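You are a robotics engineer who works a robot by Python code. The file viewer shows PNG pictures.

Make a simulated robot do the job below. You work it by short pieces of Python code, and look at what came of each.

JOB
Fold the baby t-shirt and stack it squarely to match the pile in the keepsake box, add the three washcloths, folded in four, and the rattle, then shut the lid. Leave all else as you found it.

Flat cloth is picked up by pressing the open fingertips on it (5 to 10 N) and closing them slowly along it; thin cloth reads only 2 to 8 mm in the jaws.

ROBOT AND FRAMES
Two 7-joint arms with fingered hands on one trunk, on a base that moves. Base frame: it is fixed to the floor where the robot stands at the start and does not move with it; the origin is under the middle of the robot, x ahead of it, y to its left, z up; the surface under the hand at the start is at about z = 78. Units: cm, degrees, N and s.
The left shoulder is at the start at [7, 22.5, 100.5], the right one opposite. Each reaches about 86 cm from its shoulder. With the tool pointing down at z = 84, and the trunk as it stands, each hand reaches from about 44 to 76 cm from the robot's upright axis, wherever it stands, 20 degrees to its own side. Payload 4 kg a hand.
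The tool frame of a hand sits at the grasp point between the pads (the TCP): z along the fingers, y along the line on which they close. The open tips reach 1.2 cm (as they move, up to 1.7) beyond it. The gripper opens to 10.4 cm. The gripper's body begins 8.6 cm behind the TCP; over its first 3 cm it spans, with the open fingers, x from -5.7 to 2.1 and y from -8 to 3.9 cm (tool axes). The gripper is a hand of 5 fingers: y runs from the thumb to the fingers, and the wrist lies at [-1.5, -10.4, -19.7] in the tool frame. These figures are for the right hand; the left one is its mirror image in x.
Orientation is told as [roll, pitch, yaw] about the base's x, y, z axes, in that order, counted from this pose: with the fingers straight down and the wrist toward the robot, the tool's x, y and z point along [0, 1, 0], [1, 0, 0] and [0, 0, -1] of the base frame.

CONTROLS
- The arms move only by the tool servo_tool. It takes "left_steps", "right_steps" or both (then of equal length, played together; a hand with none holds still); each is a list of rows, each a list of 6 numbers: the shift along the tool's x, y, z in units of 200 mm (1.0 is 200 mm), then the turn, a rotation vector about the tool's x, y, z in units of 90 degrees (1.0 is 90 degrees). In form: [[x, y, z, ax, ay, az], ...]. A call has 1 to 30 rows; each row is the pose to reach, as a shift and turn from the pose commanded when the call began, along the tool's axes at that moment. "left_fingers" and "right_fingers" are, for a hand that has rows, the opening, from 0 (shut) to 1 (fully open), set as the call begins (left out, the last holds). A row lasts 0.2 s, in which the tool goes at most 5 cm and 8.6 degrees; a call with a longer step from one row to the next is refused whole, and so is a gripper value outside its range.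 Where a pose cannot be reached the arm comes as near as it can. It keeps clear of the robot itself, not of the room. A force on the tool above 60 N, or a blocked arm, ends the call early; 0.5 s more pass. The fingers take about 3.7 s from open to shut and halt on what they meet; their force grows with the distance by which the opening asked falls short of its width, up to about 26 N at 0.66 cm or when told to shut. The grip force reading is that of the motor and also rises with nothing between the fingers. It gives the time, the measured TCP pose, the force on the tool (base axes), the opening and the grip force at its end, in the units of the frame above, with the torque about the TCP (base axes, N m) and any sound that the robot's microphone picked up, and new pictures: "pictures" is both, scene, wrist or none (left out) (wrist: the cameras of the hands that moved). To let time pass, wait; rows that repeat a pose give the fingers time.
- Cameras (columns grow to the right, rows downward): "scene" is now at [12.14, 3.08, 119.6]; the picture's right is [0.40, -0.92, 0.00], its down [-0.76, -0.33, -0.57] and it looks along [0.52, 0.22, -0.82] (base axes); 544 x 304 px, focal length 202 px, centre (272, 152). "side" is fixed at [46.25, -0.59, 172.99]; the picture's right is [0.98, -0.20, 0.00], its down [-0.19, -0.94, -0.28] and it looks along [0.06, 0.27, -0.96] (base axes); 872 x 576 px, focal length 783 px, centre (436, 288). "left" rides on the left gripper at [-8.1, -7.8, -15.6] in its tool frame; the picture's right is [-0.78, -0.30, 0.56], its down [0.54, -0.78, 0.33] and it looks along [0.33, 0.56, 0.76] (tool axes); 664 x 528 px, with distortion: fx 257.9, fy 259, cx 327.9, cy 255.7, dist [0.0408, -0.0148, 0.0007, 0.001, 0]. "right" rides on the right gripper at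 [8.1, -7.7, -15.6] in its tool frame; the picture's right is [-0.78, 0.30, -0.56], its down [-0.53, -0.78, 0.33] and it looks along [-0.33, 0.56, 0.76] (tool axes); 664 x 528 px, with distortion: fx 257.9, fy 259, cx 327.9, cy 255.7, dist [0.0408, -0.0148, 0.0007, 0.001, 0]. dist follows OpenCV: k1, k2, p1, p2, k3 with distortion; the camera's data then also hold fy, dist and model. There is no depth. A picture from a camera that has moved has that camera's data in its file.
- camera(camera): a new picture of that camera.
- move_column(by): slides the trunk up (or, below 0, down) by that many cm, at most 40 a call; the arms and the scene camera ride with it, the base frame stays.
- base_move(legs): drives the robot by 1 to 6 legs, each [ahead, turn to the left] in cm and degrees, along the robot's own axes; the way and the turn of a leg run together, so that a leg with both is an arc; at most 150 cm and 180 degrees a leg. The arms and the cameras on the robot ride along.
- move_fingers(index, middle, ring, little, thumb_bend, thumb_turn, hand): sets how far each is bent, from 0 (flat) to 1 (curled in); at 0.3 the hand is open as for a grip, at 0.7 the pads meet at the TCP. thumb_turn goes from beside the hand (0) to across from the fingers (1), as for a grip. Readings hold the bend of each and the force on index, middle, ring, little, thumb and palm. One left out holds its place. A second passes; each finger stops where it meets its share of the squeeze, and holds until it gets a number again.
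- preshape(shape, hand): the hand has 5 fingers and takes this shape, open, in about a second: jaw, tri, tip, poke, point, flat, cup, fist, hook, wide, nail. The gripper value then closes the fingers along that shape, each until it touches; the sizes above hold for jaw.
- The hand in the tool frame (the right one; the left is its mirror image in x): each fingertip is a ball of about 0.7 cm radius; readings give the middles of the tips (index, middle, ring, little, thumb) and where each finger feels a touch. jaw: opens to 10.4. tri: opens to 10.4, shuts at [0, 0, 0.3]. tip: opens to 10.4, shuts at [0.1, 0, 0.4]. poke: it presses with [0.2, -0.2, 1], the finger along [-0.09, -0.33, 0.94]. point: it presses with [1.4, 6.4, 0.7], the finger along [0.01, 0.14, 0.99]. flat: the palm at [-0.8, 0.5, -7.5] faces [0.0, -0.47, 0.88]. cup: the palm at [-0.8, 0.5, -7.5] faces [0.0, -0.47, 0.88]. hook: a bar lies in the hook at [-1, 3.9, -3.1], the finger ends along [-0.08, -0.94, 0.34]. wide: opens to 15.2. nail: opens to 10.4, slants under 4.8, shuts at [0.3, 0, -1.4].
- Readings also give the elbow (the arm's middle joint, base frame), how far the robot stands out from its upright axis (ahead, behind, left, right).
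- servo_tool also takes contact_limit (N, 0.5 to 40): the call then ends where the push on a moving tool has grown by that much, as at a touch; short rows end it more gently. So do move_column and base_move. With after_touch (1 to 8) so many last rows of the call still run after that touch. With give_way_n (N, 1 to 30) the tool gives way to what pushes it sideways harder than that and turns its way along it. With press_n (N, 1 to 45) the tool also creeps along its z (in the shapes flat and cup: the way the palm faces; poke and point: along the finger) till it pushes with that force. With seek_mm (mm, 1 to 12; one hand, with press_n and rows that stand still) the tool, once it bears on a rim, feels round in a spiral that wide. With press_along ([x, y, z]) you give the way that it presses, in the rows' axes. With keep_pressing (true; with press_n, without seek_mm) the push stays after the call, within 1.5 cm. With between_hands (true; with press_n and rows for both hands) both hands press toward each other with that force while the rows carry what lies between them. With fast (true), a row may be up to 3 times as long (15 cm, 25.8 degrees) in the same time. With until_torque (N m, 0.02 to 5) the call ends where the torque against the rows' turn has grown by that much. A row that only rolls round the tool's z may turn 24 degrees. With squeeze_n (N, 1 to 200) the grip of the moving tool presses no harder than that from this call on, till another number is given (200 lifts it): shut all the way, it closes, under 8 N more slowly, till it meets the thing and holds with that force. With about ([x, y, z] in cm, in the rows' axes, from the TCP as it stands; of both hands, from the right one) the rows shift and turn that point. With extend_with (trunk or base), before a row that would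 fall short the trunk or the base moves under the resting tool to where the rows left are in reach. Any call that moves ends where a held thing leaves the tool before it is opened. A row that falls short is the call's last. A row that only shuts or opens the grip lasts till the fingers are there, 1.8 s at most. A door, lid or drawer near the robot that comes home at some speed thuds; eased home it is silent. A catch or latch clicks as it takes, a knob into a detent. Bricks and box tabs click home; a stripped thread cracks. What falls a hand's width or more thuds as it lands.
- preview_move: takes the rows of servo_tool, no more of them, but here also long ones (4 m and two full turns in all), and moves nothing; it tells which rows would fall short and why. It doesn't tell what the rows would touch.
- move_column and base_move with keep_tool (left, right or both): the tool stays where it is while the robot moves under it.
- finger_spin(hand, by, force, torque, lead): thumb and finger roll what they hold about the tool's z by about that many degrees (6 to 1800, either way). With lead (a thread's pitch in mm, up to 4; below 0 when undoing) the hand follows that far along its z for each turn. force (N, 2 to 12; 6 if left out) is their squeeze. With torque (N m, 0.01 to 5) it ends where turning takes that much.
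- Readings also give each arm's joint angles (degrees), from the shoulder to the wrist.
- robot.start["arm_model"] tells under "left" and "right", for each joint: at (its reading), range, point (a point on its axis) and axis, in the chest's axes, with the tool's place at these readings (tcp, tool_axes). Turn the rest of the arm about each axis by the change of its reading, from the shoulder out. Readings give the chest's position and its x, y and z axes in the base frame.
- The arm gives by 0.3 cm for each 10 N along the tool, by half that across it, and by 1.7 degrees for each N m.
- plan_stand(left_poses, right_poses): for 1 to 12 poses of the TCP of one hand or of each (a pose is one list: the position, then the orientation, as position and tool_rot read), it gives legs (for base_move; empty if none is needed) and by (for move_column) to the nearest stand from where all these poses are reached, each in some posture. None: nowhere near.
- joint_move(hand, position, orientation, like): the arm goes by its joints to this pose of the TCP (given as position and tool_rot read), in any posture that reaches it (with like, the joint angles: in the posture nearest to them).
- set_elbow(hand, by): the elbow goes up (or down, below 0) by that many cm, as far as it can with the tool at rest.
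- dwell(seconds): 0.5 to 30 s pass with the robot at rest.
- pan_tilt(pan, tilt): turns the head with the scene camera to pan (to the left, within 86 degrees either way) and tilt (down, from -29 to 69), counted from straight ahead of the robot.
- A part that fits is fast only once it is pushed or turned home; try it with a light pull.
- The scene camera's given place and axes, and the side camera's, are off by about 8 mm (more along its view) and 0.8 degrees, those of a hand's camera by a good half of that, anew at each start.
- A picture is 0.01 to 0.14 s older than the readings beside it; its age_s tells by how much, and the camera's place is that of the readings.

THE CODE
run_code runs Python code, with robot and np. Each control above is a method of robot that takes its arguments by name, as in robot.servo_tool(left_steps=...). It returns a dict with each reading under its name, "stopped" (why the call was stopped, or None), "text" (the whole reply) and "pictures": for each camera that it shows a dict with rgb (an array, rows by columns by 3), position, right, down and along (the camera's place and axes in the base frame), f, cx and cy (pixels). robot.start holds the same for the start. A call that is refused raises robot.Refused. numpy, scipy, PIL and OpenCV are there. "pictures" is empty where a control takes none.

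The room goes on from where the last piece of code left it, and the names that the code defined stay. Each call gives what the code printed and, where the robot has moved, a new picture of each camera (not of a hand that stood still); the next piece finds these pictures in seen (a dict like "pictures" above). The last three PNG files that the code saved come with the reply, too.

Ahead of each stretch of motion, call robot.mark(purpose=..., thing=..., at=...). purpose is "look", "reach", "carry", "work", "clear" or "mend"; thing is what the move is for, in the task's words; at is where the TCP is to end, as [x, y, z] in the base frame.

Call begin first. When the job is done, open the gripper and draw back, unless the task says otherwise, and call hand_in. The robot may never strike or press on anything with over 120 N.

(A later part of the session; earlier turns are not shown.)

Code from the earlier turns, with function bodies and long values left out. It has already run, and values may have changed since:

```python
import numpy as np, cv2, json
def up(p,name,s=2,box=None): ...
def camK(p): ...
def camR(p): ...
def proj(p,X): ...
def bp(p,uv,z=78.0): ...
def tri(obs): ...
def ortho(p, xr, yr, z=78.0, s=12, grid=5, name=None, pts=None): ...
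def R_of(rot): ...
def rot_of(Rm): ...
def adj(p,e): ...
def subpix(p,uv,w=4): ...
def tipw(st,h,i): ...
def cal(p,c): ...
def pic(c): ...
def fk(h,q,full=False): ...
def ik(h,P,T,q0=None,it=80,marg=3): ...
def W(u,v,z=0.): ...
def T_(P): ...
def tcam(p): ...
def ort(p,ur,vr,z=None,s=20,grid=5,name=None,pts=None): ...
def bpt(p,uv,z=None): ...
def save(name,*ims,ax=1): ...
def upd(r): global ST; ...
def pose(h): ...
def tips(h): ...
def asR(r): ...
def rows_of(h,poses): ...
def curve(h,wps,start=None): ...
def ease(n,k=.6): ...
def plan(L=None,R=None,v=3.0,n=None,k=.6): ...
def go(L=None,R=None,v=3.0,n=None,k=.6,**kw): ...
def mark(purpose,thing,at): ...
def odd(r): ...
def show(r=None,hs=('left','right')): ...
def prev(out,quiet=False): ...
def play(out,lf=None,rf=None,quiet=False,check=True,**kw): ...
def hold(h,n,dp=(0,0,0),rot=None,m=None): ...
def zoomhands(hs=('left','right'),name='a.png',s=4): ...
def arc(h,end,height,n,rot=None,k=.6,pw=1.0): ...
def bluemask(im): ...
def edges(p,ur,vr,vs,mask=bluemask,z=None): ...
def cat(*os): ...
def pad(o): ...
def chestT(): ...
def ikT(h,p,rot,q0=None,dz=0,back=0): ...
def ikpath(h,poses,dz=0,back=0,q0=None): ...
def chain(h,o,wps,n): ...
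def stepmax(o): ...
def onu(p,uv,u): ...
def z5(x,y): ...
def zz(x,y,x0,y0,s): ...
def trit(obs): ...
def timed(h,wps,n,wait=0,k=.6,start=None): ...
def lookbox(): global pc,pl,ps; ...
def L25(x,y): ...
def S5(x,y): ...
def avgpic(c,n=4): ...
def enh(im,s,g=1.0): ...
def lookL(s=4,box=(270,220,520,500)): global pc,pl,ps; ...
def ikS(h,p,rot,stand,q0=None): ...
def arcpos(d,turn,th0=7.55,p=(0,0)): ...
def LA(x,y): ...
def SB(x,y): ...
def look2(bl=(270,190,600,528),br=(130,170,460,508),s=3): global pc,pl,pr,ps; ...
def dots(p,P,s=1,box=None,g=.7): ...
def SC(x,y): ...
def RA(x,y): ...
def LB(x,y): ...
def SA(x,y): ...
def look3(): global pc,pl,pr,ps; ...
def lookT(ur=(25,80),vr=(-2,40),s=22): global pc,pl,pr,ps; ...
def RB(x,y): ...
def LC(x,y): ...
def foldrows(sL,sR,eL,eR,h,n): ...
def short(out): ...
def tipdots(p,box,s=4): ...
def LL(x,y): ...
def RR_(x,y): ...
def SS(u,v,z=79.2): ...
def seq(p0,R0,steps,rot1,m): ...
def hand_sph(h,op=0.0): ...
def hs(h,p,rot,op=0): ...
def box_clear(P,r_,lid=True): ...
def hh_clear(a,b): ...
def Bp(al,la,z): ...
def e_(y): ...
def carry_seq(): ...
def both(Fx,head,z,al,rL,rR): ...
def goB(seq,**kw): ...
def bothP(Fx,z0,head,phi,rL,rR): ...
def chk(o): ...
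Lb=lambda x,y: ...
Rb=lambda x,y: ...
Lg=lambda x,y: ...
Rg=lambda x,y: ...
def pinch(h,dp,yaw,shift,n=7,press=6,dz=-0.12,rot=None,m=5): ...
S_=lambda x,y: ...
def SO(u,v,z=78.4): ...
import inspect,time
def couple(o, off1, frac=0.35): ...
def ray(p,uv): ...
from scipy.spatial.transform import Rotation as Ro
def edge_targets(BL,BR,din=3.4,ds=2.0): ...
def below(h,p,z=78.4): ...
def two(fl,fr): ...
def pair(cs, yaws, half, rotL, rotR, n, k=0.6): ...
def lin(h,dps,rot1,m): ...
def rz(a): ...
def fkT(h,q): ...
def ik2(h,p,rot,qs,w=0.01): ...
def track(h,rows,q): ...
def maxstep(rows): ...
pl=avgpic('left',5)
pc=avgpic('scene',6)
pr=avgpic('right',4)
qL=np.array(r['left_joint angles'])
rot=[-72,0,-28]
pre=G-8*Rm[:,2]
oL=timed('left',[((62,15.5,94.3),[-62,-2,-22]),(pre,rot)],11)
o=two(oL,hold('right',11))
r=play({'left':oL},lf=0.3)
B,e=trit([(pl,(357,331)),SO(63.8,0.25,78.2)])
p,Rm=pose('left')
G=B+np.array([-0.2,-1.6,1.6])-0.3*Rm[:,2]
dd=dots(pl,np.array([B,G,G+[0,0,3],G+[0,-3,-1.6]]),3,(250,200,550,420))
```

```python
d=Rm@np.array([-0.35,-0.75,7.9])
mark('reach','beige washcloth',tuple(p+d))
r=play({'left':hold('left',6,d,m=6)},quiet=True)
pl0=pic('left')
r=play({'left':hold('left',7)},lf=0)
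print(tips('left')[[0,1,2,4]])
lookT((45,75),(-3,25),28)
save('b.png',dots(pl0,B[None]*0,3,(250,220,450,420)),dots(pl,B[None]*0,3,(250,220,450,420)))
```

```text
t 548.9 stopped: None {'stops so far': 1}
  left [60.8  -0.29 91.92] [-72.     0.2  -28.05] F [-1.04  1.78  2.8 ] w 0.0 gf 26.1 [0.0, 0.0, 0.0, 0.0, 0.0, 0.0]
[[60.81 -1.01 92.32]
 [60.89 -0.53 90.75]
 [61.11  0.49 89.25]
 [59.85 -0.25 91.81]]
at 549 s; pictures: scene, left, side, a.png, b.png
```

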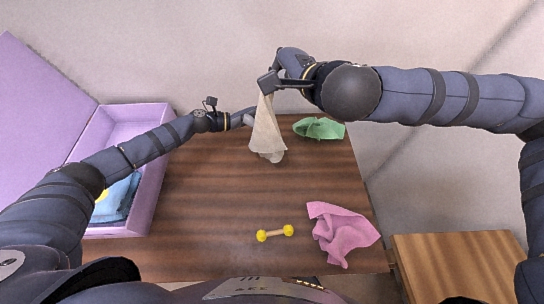

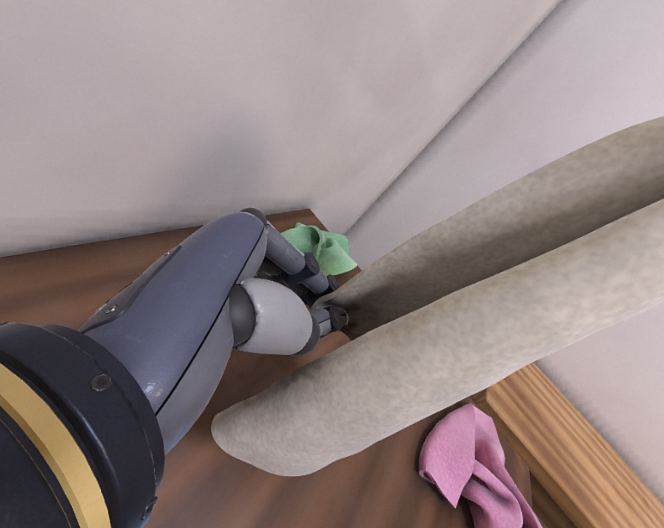

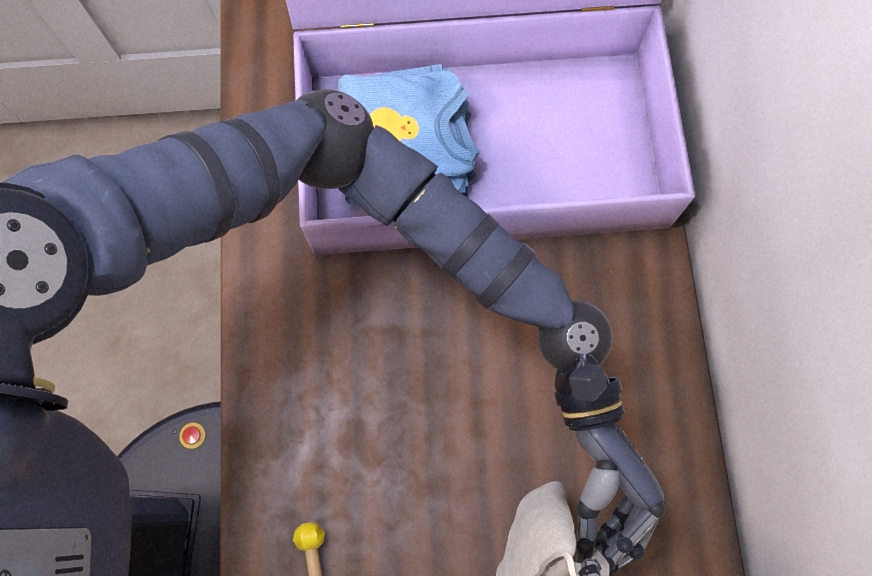

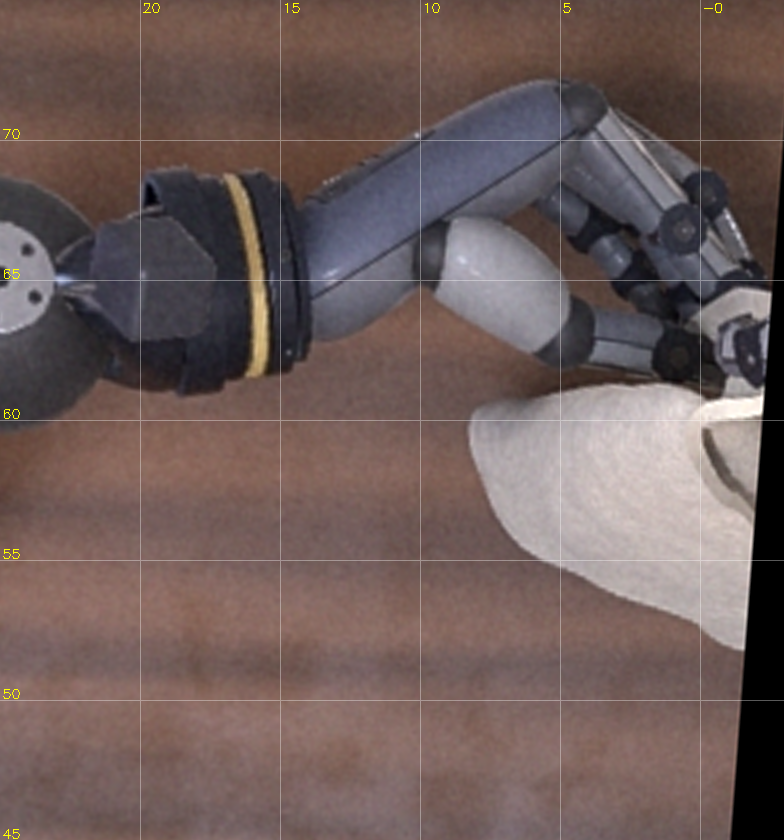

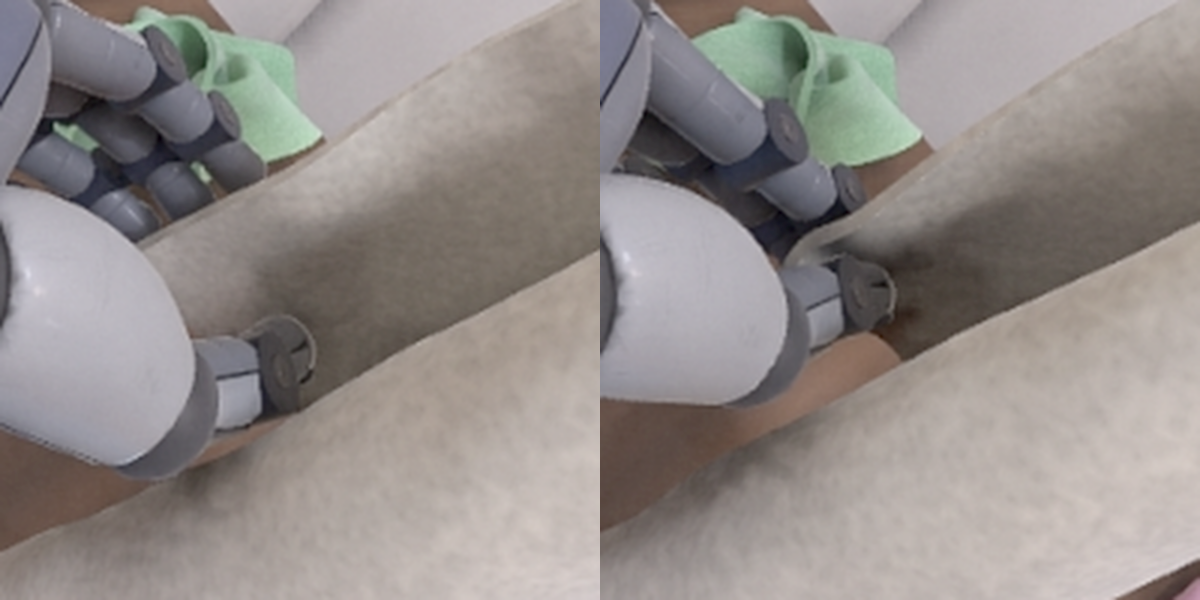

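```python
def spread(rotL,rotR,mid,half=10.4,n=24):
    pL,RL=pose('left');pR,RR=pose('right')
    m0=(pL+pR)/2;d0=(pL-pR);L0=np.linalg.norm(d0);d0/=L0;d1=np.array([0,1.,0])
    ax=np.cross(d0,d1);ang=np.arctan2(np.linalg.norm(ax),d0@d1);ax/=np.linalg.norm(ax)
    rl=Ro.from_matrix(asR(rotL)@RL.T).as_rotvec();rr=Ro.from_matrix(asR(rotR)@RR.T).as_rotvec()
    out={'left':[],'right':[]}
    for i in range(1,n+1):
        t=i/n;t=0.5*t+0.5*t*t*(3-2*t)
        d=Ro.from_rotvec(ax*ang*t).apply(d0);h=(L0/2*(1-t)+half*t)-0.8*np.sin(np.pi*t);m=m0+(np.array(mid)-m0)*t
        out['left'].append((m+h*d,Ro.from_rotvec(rl*t).as_matrix()@RL));out['right'].append((m-h*d,Ro.from_rotvec(rr*t).as_matrix()@RR))
    return out
def cat(o,mids,rotL,rotR,half=10.4):
    o={h:list(v) for h,v in o.items()}
    for m in mids:
        o['left'].append((np.array(m)+[0,half,0],asR(rotL)));o['right'].append((np.array(m)-[0,half,0],asR(rotR)))
    return o
mids=[(60,13,99),(53,13,94.5),(46,13,89.5),(53,13,87.5),(57,13,81.5)]
for rotR in ([0,-45,90],[0,-30,80],[10,-30,70],[10,-20,65]):
  for rotL in ([-10,-15,-5],):
    o=spread(rotL,rotR,(65,13,104.5));o2=cat(o,mids,rotL,rotR)
    print(rotR,short(o)[:100],'|',short(o2)[:170],maxstep(o['left']),maxstep(o['right']));chk(o2)
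```

```text
[0, -45, 90] OK | OK (np.float64(3.639715594106303), np.float64(1.4435276231385292)) (np.float64(4.015343777914394), np.float64(0.7409439910566853))
hh 13.8 box [np.float64(7.7), np.float64(9.0)]
[0, -30, 80] OK | OK (np.float64(3.639715594106303), np.float64(1.4435276231385292)) (np.float64(3.5430898915253963), np.float64(0.7409439910566853))
hh 13.8 box [np.float64(7.7), np.float64(9.3)]
[10, -30, 70] OK | OK (np.float64(3.639715594106303), np.float64(1.4435276231385292)) (np.float64(3.1892447565623128), np.float64(0.7409439910566853))
hh 13.8 box [np.float64(7.7), np.float64(8.4)]
[10, -20, 65] OK | OK (np.float64(3.639715594106303), np.float64(1.4435276231385292)) (np.float64(2.977782082159207), np.float64(0.7409439910566853))
hh 13.8 box [np.float64(7.7), np.float64(8.1)]
at 549 s; pictures: scene, side
```

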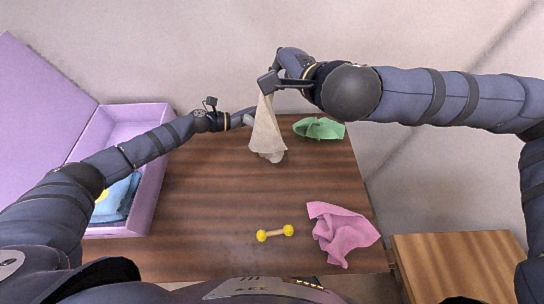

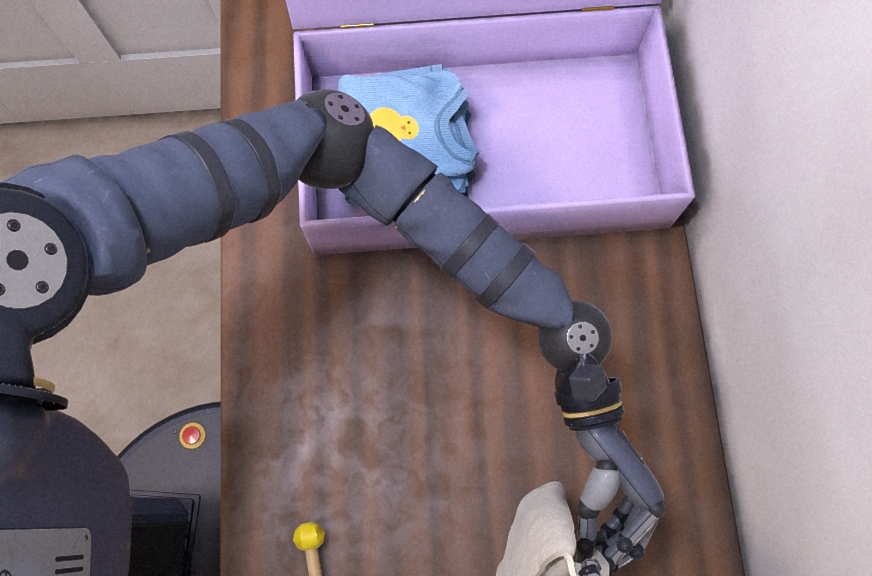

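```python
rotL=[-10,-15,-5];rotR=[0,-42,90]
o=spread(rotL,rotR,(65,13,105.3),n=20)
mark('work','beige washcloth',(65,23.4,105.3))
r=play(o)
print(r['left_joint angles'],r['right_joint angles'])
time.sleep(2)
lookT((45,80),(-3,35),20)
save('b.png',pl['rgb'],pr['rgb']);up(pc,'c.png',7,(170,70,320,170))
```

```text
t 553.4 stopped: None {'stops so far': 1}
  left [ 65.1   23.41 105.23] [-10.2  -14.8   -5.15] F [ 0.23 -0.98 -1.4 ] w 0.0 gf 25.6 [0.0, 0.0, 0.0, 0.0, 0.0, 0.1]
  right [ 64.97   2.62 105.24] [  0.   -41.9   90.25] F [-0.43  2.47 -1.4 ] w 0.0 gf 26.1 [0.0, 0.0, 0.1, 0.1, 0.1, 0.1]
[84.6, 76.5, -86.9, 122.2, 48.0, -50.4, 65.8] [97.7, 13.8, -126.6, 62.1, 28.7, 56.6, 66.0]
at 555 s; pictures: scene, right, left, side, a.png, b.png, c.png
```

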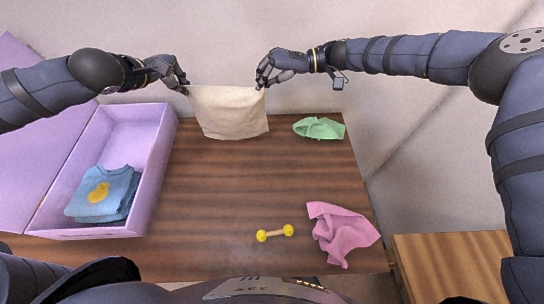

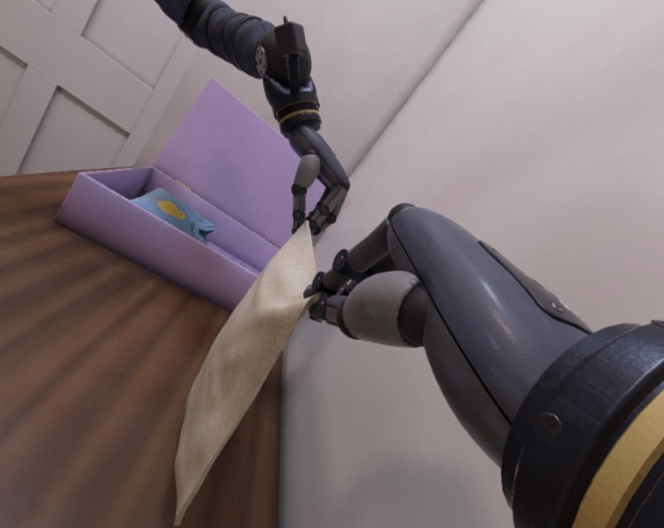

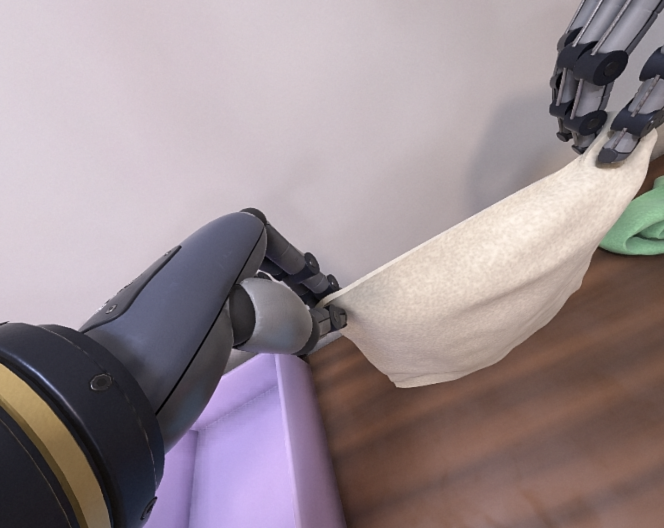

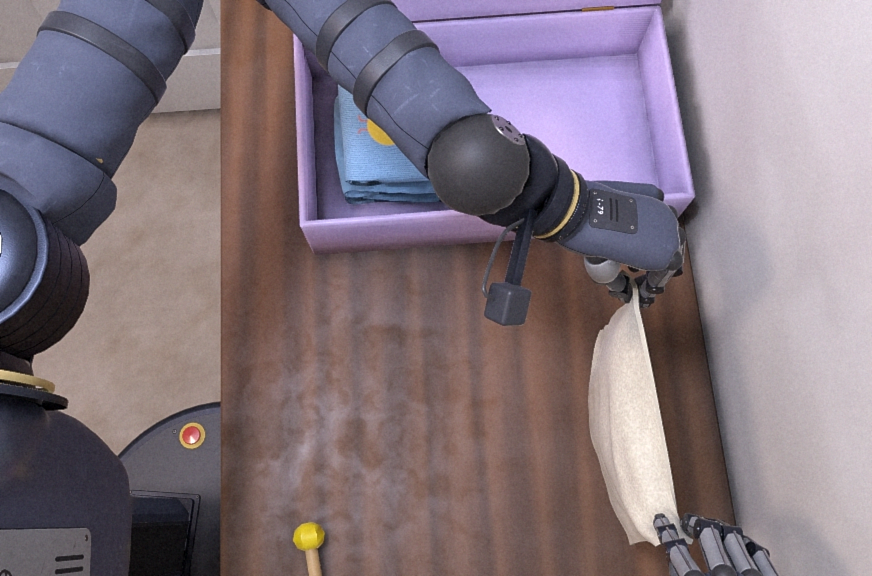

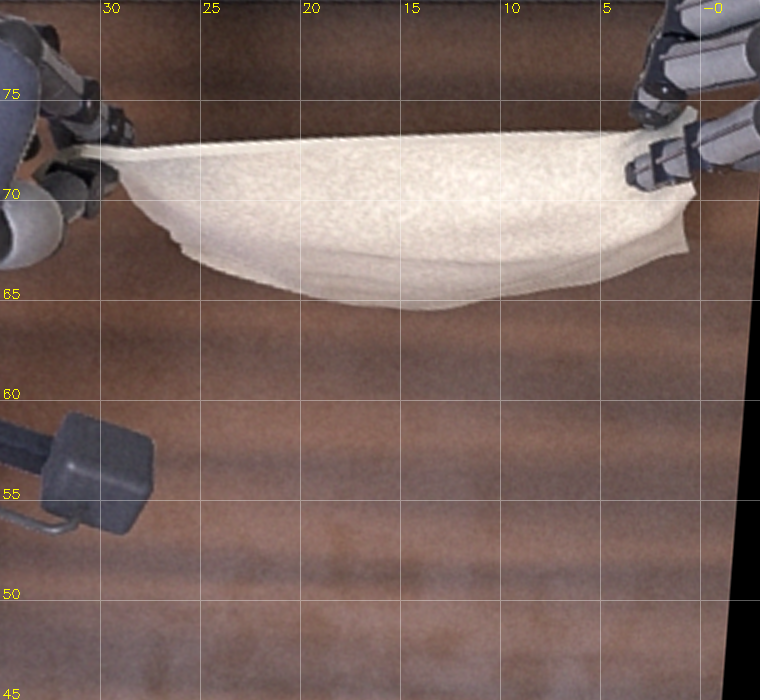

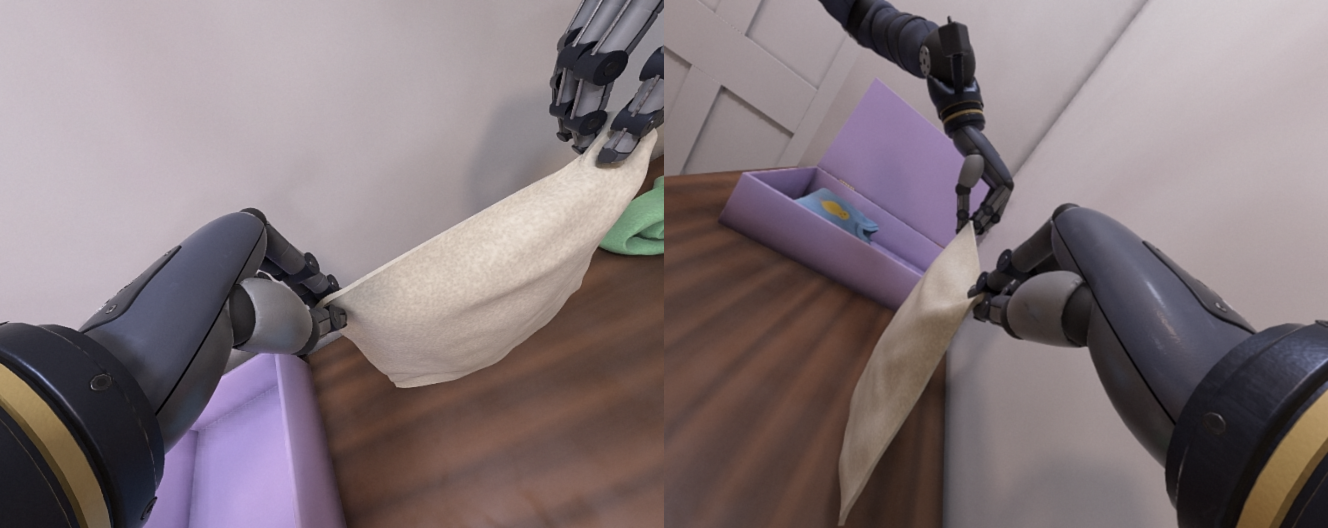

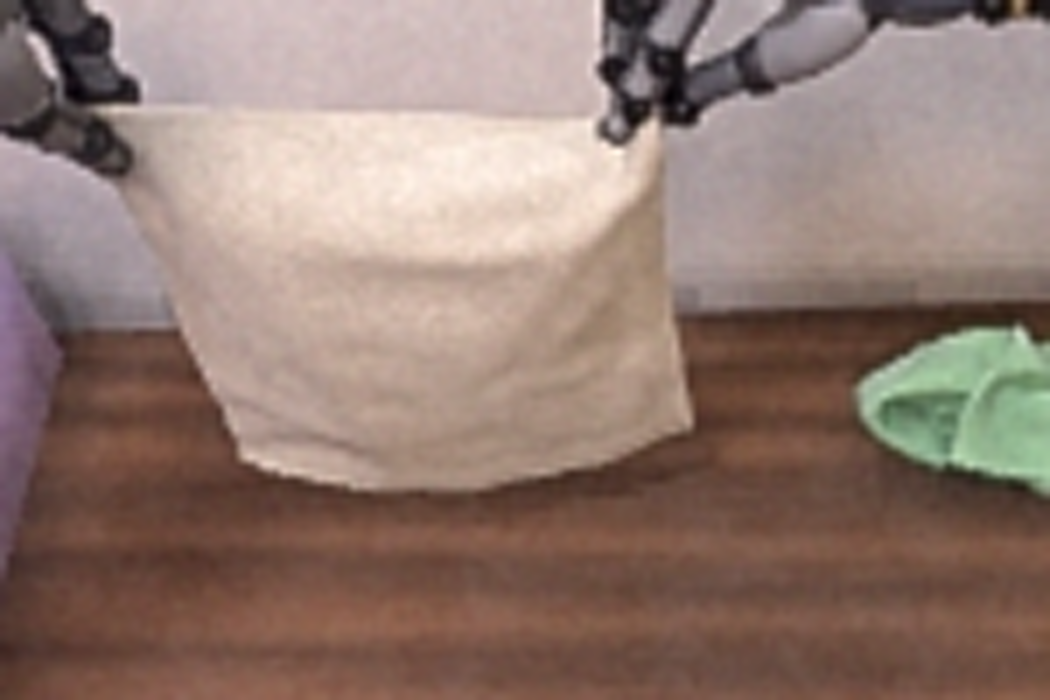

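```python
def pair2(cs,half,rotL,rotR,n,yaws=None):
    return pair(cs,yaws or [0]*len(cs),half,[rotL]*len(cs),[rotR]*len(cs),n)
o=pair2([(65.3,13,103),(63,13,101.2),(57,13,98.7),(51,13,94.4),(45.5,13,89.5)],10.45,rotL,rotR,16)
print(short(o));chk(o)
mark('work','beige washcloth',(45.5,23.4,89.5))
r=play(o)
print(r['left_joint angles'],r['right_joint angles'])
lookT((35,70),(-3,35),20)
save('b.png',pl['rgb'],pr['rgb'])
```

```text
left hand would fall short: row 13, 14, 15, 16 (row 13: joint 4 at its end (1 is at the shoulder); short by 1.7 cm and 0.0 degrees; the last pose is i
hh 17.9 box [np.float64(10.3), np.float64(8.7)]
left hand would fall short: row 13, 14, 15, 16 (row 13: joint 4 at its end (1 is at the shoulder); short by 1.7 cm and 0.0 degrees; the last pose is in reach with the trunk moved by 5.0 cm; with extend_with the robot looks for a place from which the rows are in reach)
Traceback (most recent call last):
  File "code242", line 6, in <module>
    r=play(o)
  File "code9", line 16, in play
    if check and not prev(out,True): raise RuntimeError('not in reach; nothing moved')
                                     ^^^^^^^^^^^^^^^^^^^^^^^^^^^^^^^^^^^^^^^^^^^^^^^^^
RuntimeError: not in reach; nothing moved
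at 555 s; pictures: scene, side
```

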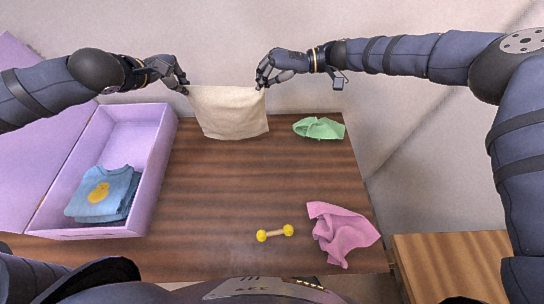

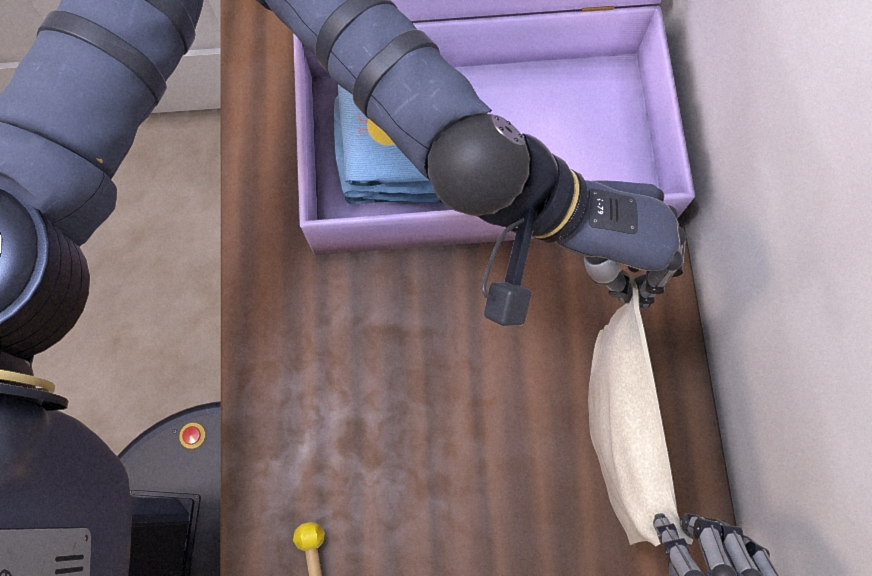

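```python
cs=[(66.5,13,103),(64.5,13,101.2),(59,13,98.7),(53.3,13,94.4),(48,13,89.5)]
o=pair(cs,[0]*5,10.45,[[-10,-14,-5],[-10,-12,-5],[-10,-8,-7],[-10,-3,-9],[-10,0,-10]],[rotR]*5,16)
print(short(o));chk(o)
mark('work','beige washcloth',(48,23.4,89.5))
r=play(o)
print(r['left_joint angles'],r['right_joint angles'])
lookT((35,70),(-3,35),20)
save('b.png',pl['rgb'],pr['rgb'])
```

```text
OK
hh 17.8 box [np.float64(10.2), np.float64(7.6)]
t 558.9 stopped: None {'stops so far': 1}
  left [47.99 23.42 89.42] [-9.8  -0.1  -9.95] F [ 1.2  -0.65  0.9 ] w 0.0 gf 26.1 [0.0, 0.1, 0.0, 0.0, 0.1, 0.0]
  right [48.    2.57 89.57] [ -0.1  -42.    90.05] F [ 0.33  2.87 -1.7 ] w 0.0 gf 25.8 [0.1, 0.1, 0.1, 0.0, 0.0, 0.0]
[65.6, 85.8, -100.0, 138.1, 25.7, -45.5, 79.4] [76.6, 31.0, -118.4, 94.2, 19.7, 33.2, 43.1]
at 559 s; pictures: scene, right, left, side, a.png, b.png
```

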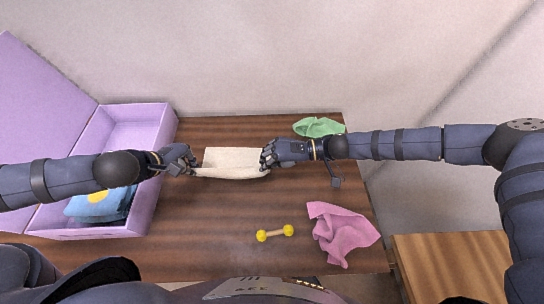

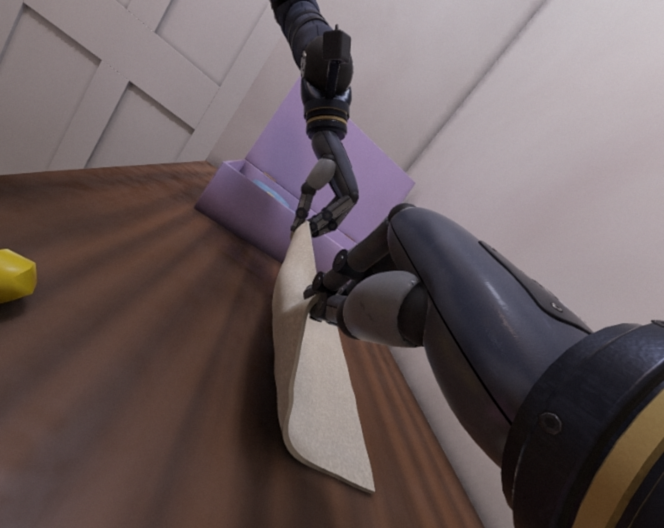

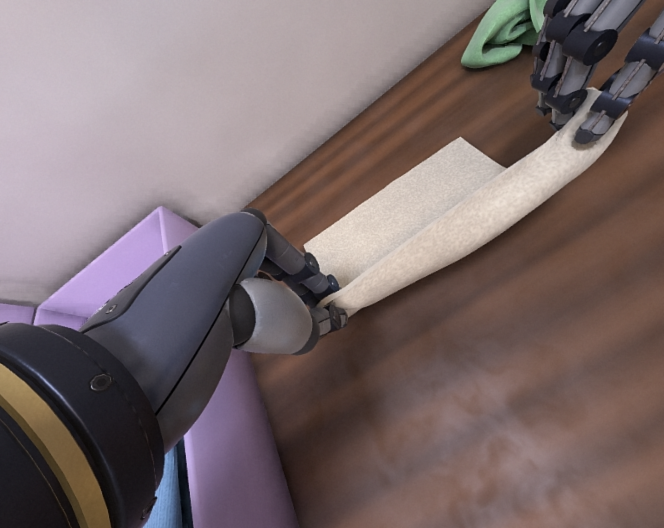

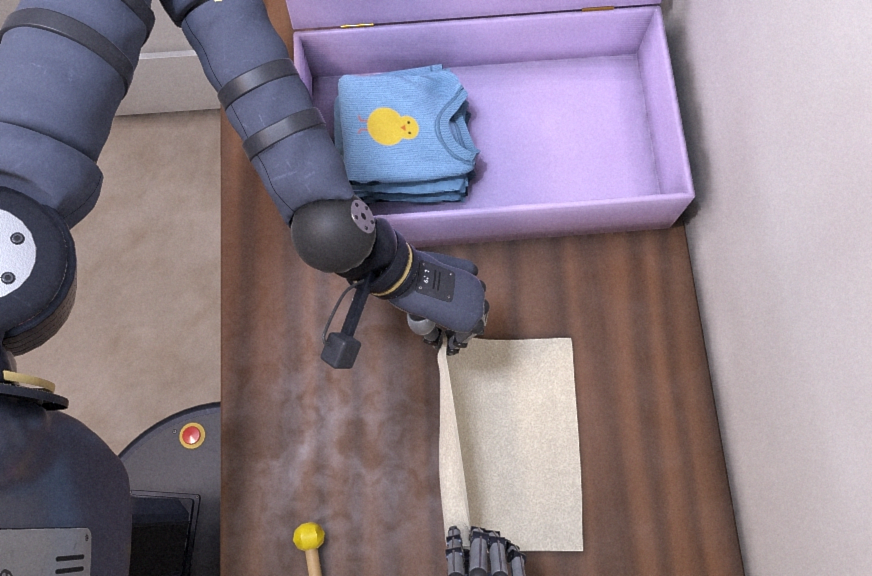

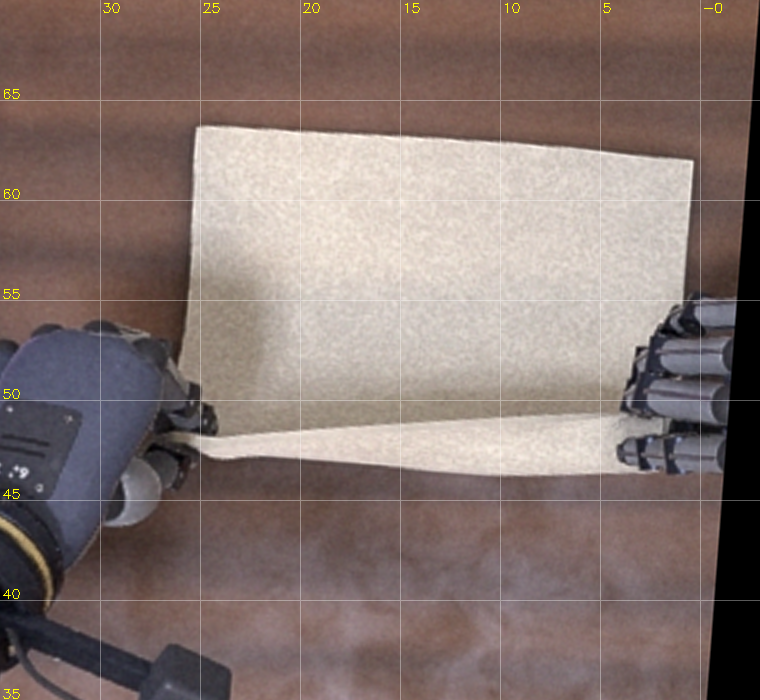

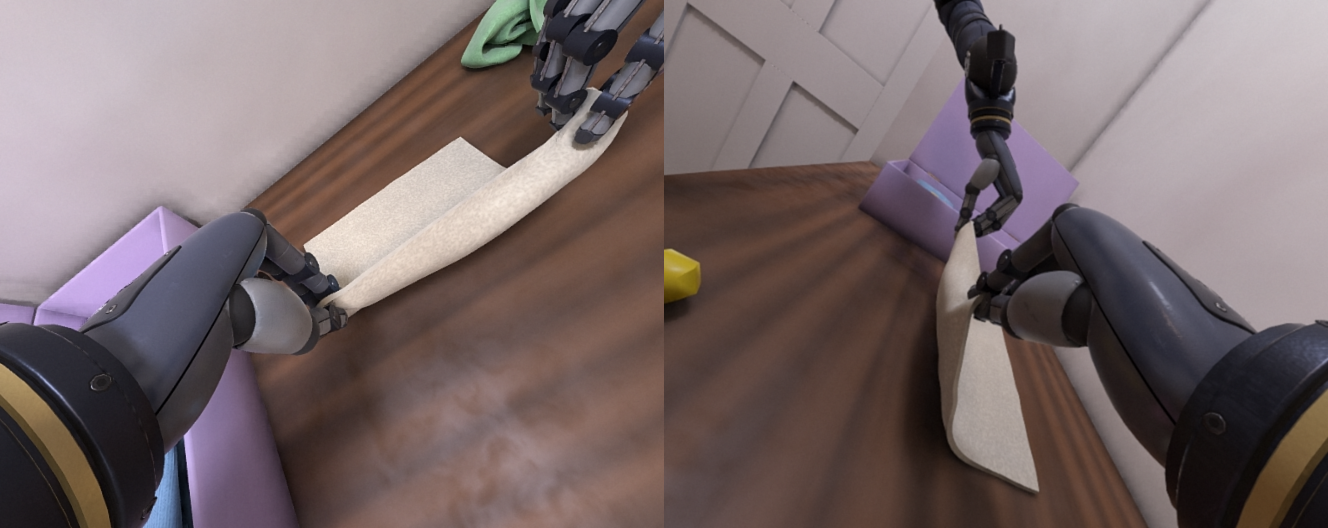

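```python
cs=[(53.5,13,88.7),(58,12.95,85.6),(60.8,12.9,81.0)]
o=pair(cs,[-1,-1.5,-2],10.5,[[-10,0,-9],[-10,2,-8],[-10,5,-8]],[[0,-41,89],[0,-40,88],[0,-38,88]],11)
print(short(o));chk(o)
mark('work','beige washcloth',(61.2,23.4,81))
r=play(o)
lookT((42,72),(-3,32),24)
save('b.png',pl['rgb'],pr['rgb'])
```

```text
OK
hh 17.9 box [np.float64(8.0), np.float64(13.7)]
t 561.6 stopped: None {'stops so far': 1}
  left [61.27 23.37 81.01] [-10.1    5.    -8.05] F [ 1.01 -0.77  0.9 ] w 0.0 gf 26.0 [0.1, 0.1, 0.0, 0.1, 0.0, 0.0]
  right [60.42  2.4  80.96] [ -0.2  -38.2   88.35] F [-0.47  3.57 -1.2 ] w 0.0 gf 25.7 [0.0, 0.1, 0.0, 0.0, 0.0, 0.0]
at 562 s; pictures: scene, right, left, side, a.png, b.png
```

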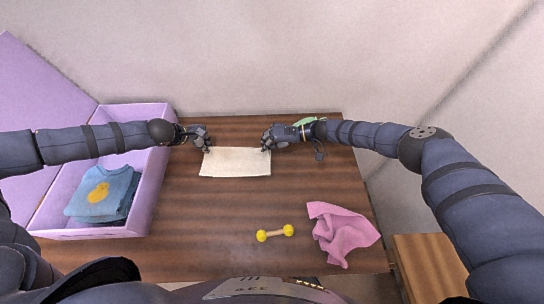

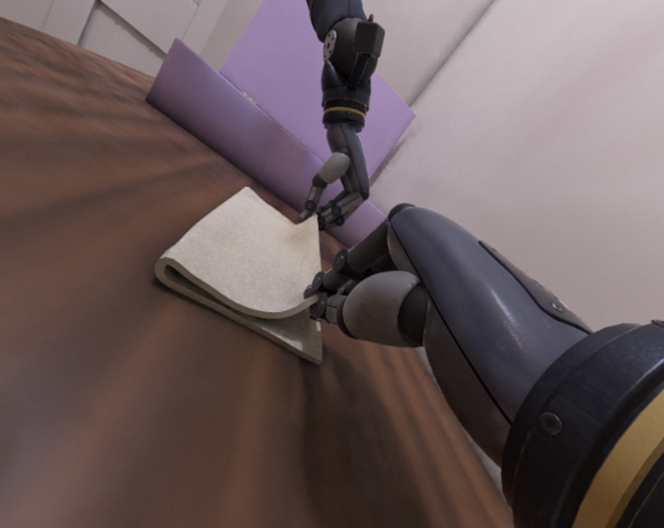

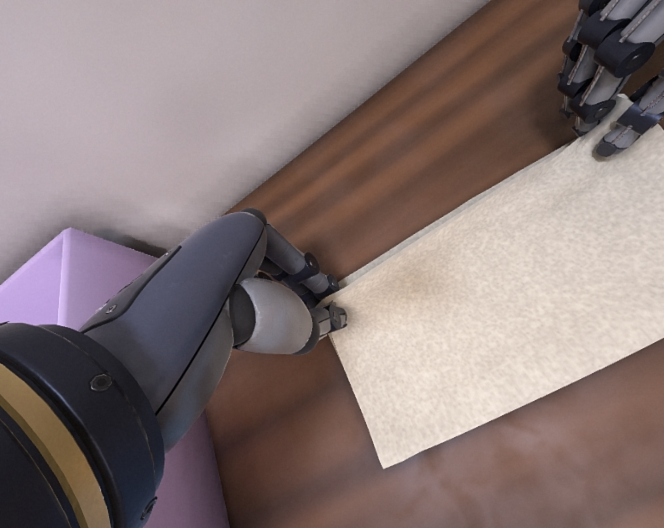

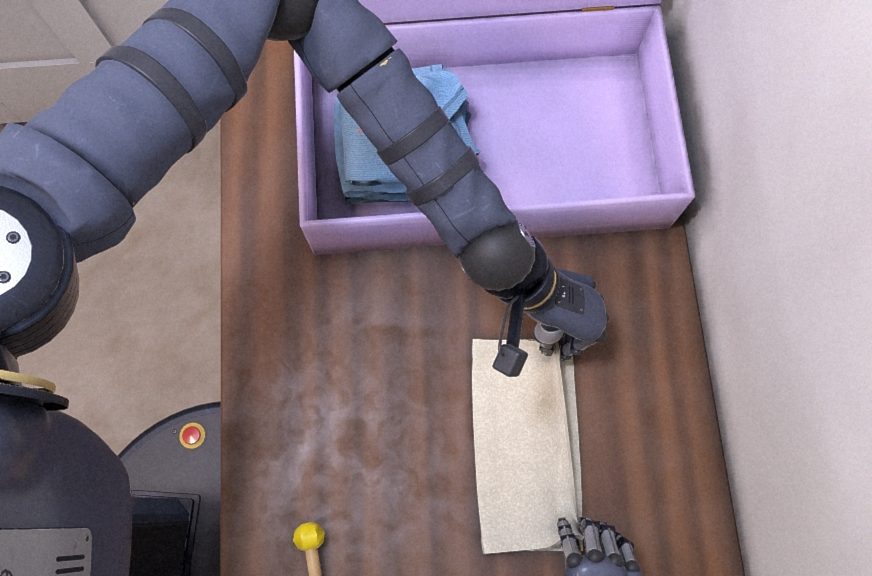

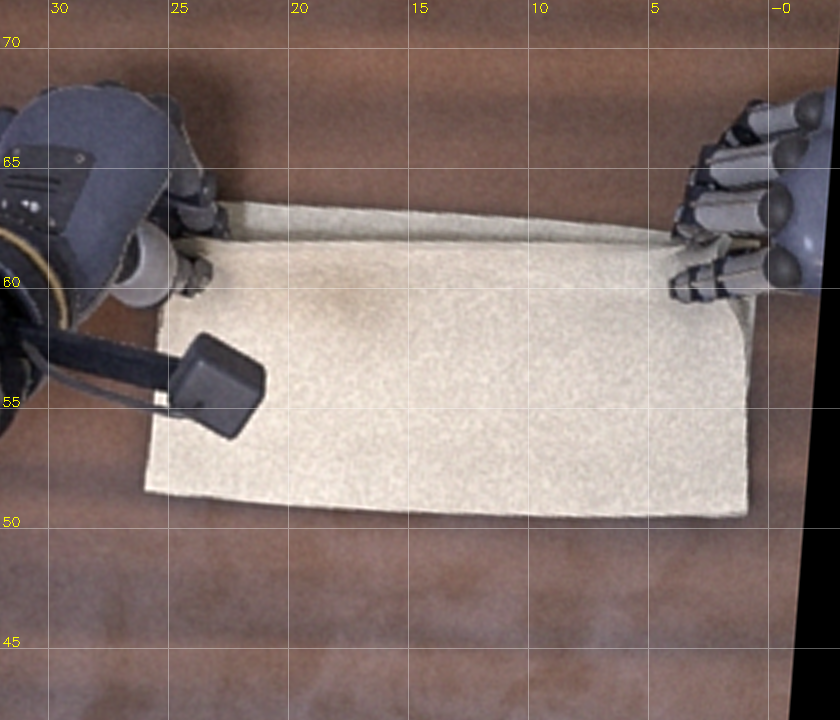

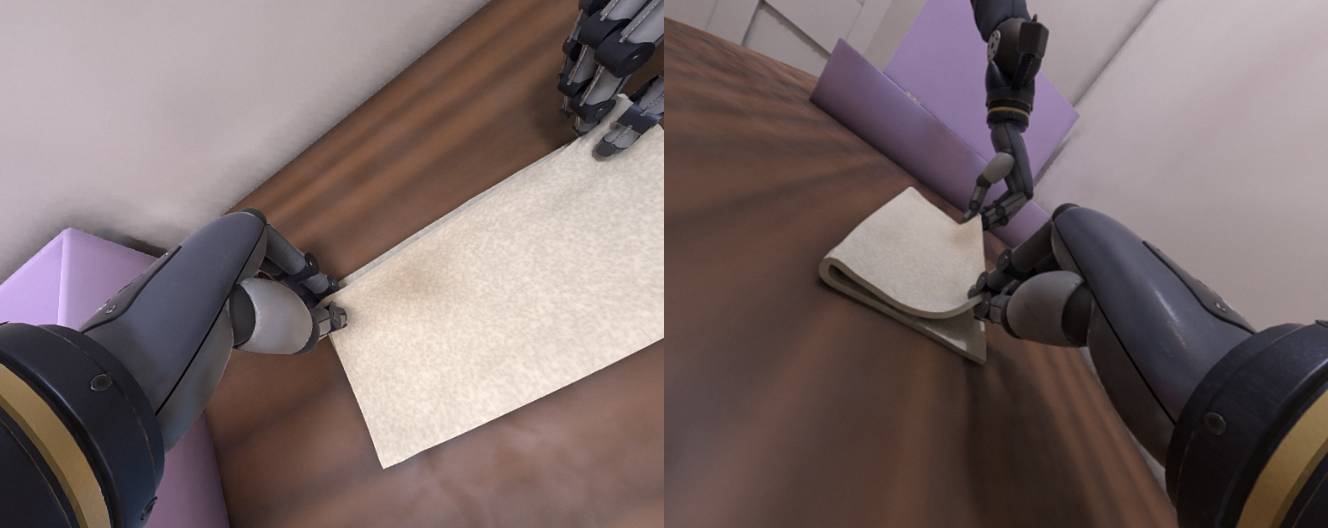

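```python
dl=[(0.3,0,0),(0.8,0,0),(1.5,0,0),(2.3,0,0.1),(2.9,0,0.5),(3.1,0,1.5),(2.8,0,3)]
dr=[(0.1,0,0.1),(0.3,-0.1,0.25),(0.6,-0.5,0.4),(0.9,-1.4,0.6),(1.0,-2.8,1.0),(0.8,-4.2,2),(0.3,-5.5,3.5)]
mark('clear','beige washcloth',(64,23.4,84))
r=play(two(lin('left',dl,[-8,3,-12],7),lin('right',dr,[0,-36,86],7)),lf=0.25,rf=0.2,quiet=True)
n=13
oL=timed('left',[((61,22.8,85.3),[-4,0,-50]),((57.8,21.6,83.2),[0,-2,-92])],n)
oR=timed('right',[((58,-7,87.5),[0,-25,55]),((56,-11,89.5),[0,-25,15])],n)
o=two(oL,oR);chk(o);print(short(o),maxstep(oL),maxstep(oR))
mark('reach','beige washcloth',(57.8,21.6,83.2))
r=play(o,lf=0.47,rf=0.4)
print(r['left_joint angles'],r['right_joint angles'])
lookT((42,72),(-3,32),24)
save('b.png',dots(pl,below('left',pl,78.6),2,(150,60,560,528)))
```

```text
hh 23.2 box [np.float64(9.6), np.float64(13.9)]
OK (np.float64(8.039266034536494), np.float64(0.6918144981497969)) (np.float64(7.2532182201311555), np.float64(1.0996390006943308))
t 566.6 stopped: None {'stops so far': 1}
  left [57.84 21.56 83.18] [  0.    -1.8  -92.25] F [ 1.07  2.56 -0.2 ] w 4.86 gf 0.0 [0.0, 0.1, 0.0, 0.0, 0.1, 0.0]
  right [ 56.06 -11.    89.51] [  0.2  -24.9   14.85] F [ 0.72  1.41 -2.8 ] w 4.22 gf 0.0 [0.0, 0.1, 0.1, 0.0, 0.0, 0.0]
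[70.0, 60.8, -98.1, 89.4, 122.3, -47.4, -77.6] [44.7, 43.7, -78.2, 121.1, -4.4, -55.9, 71.0]
at 567 s; pictures: scene, right, left, side, a.png, b.png
```

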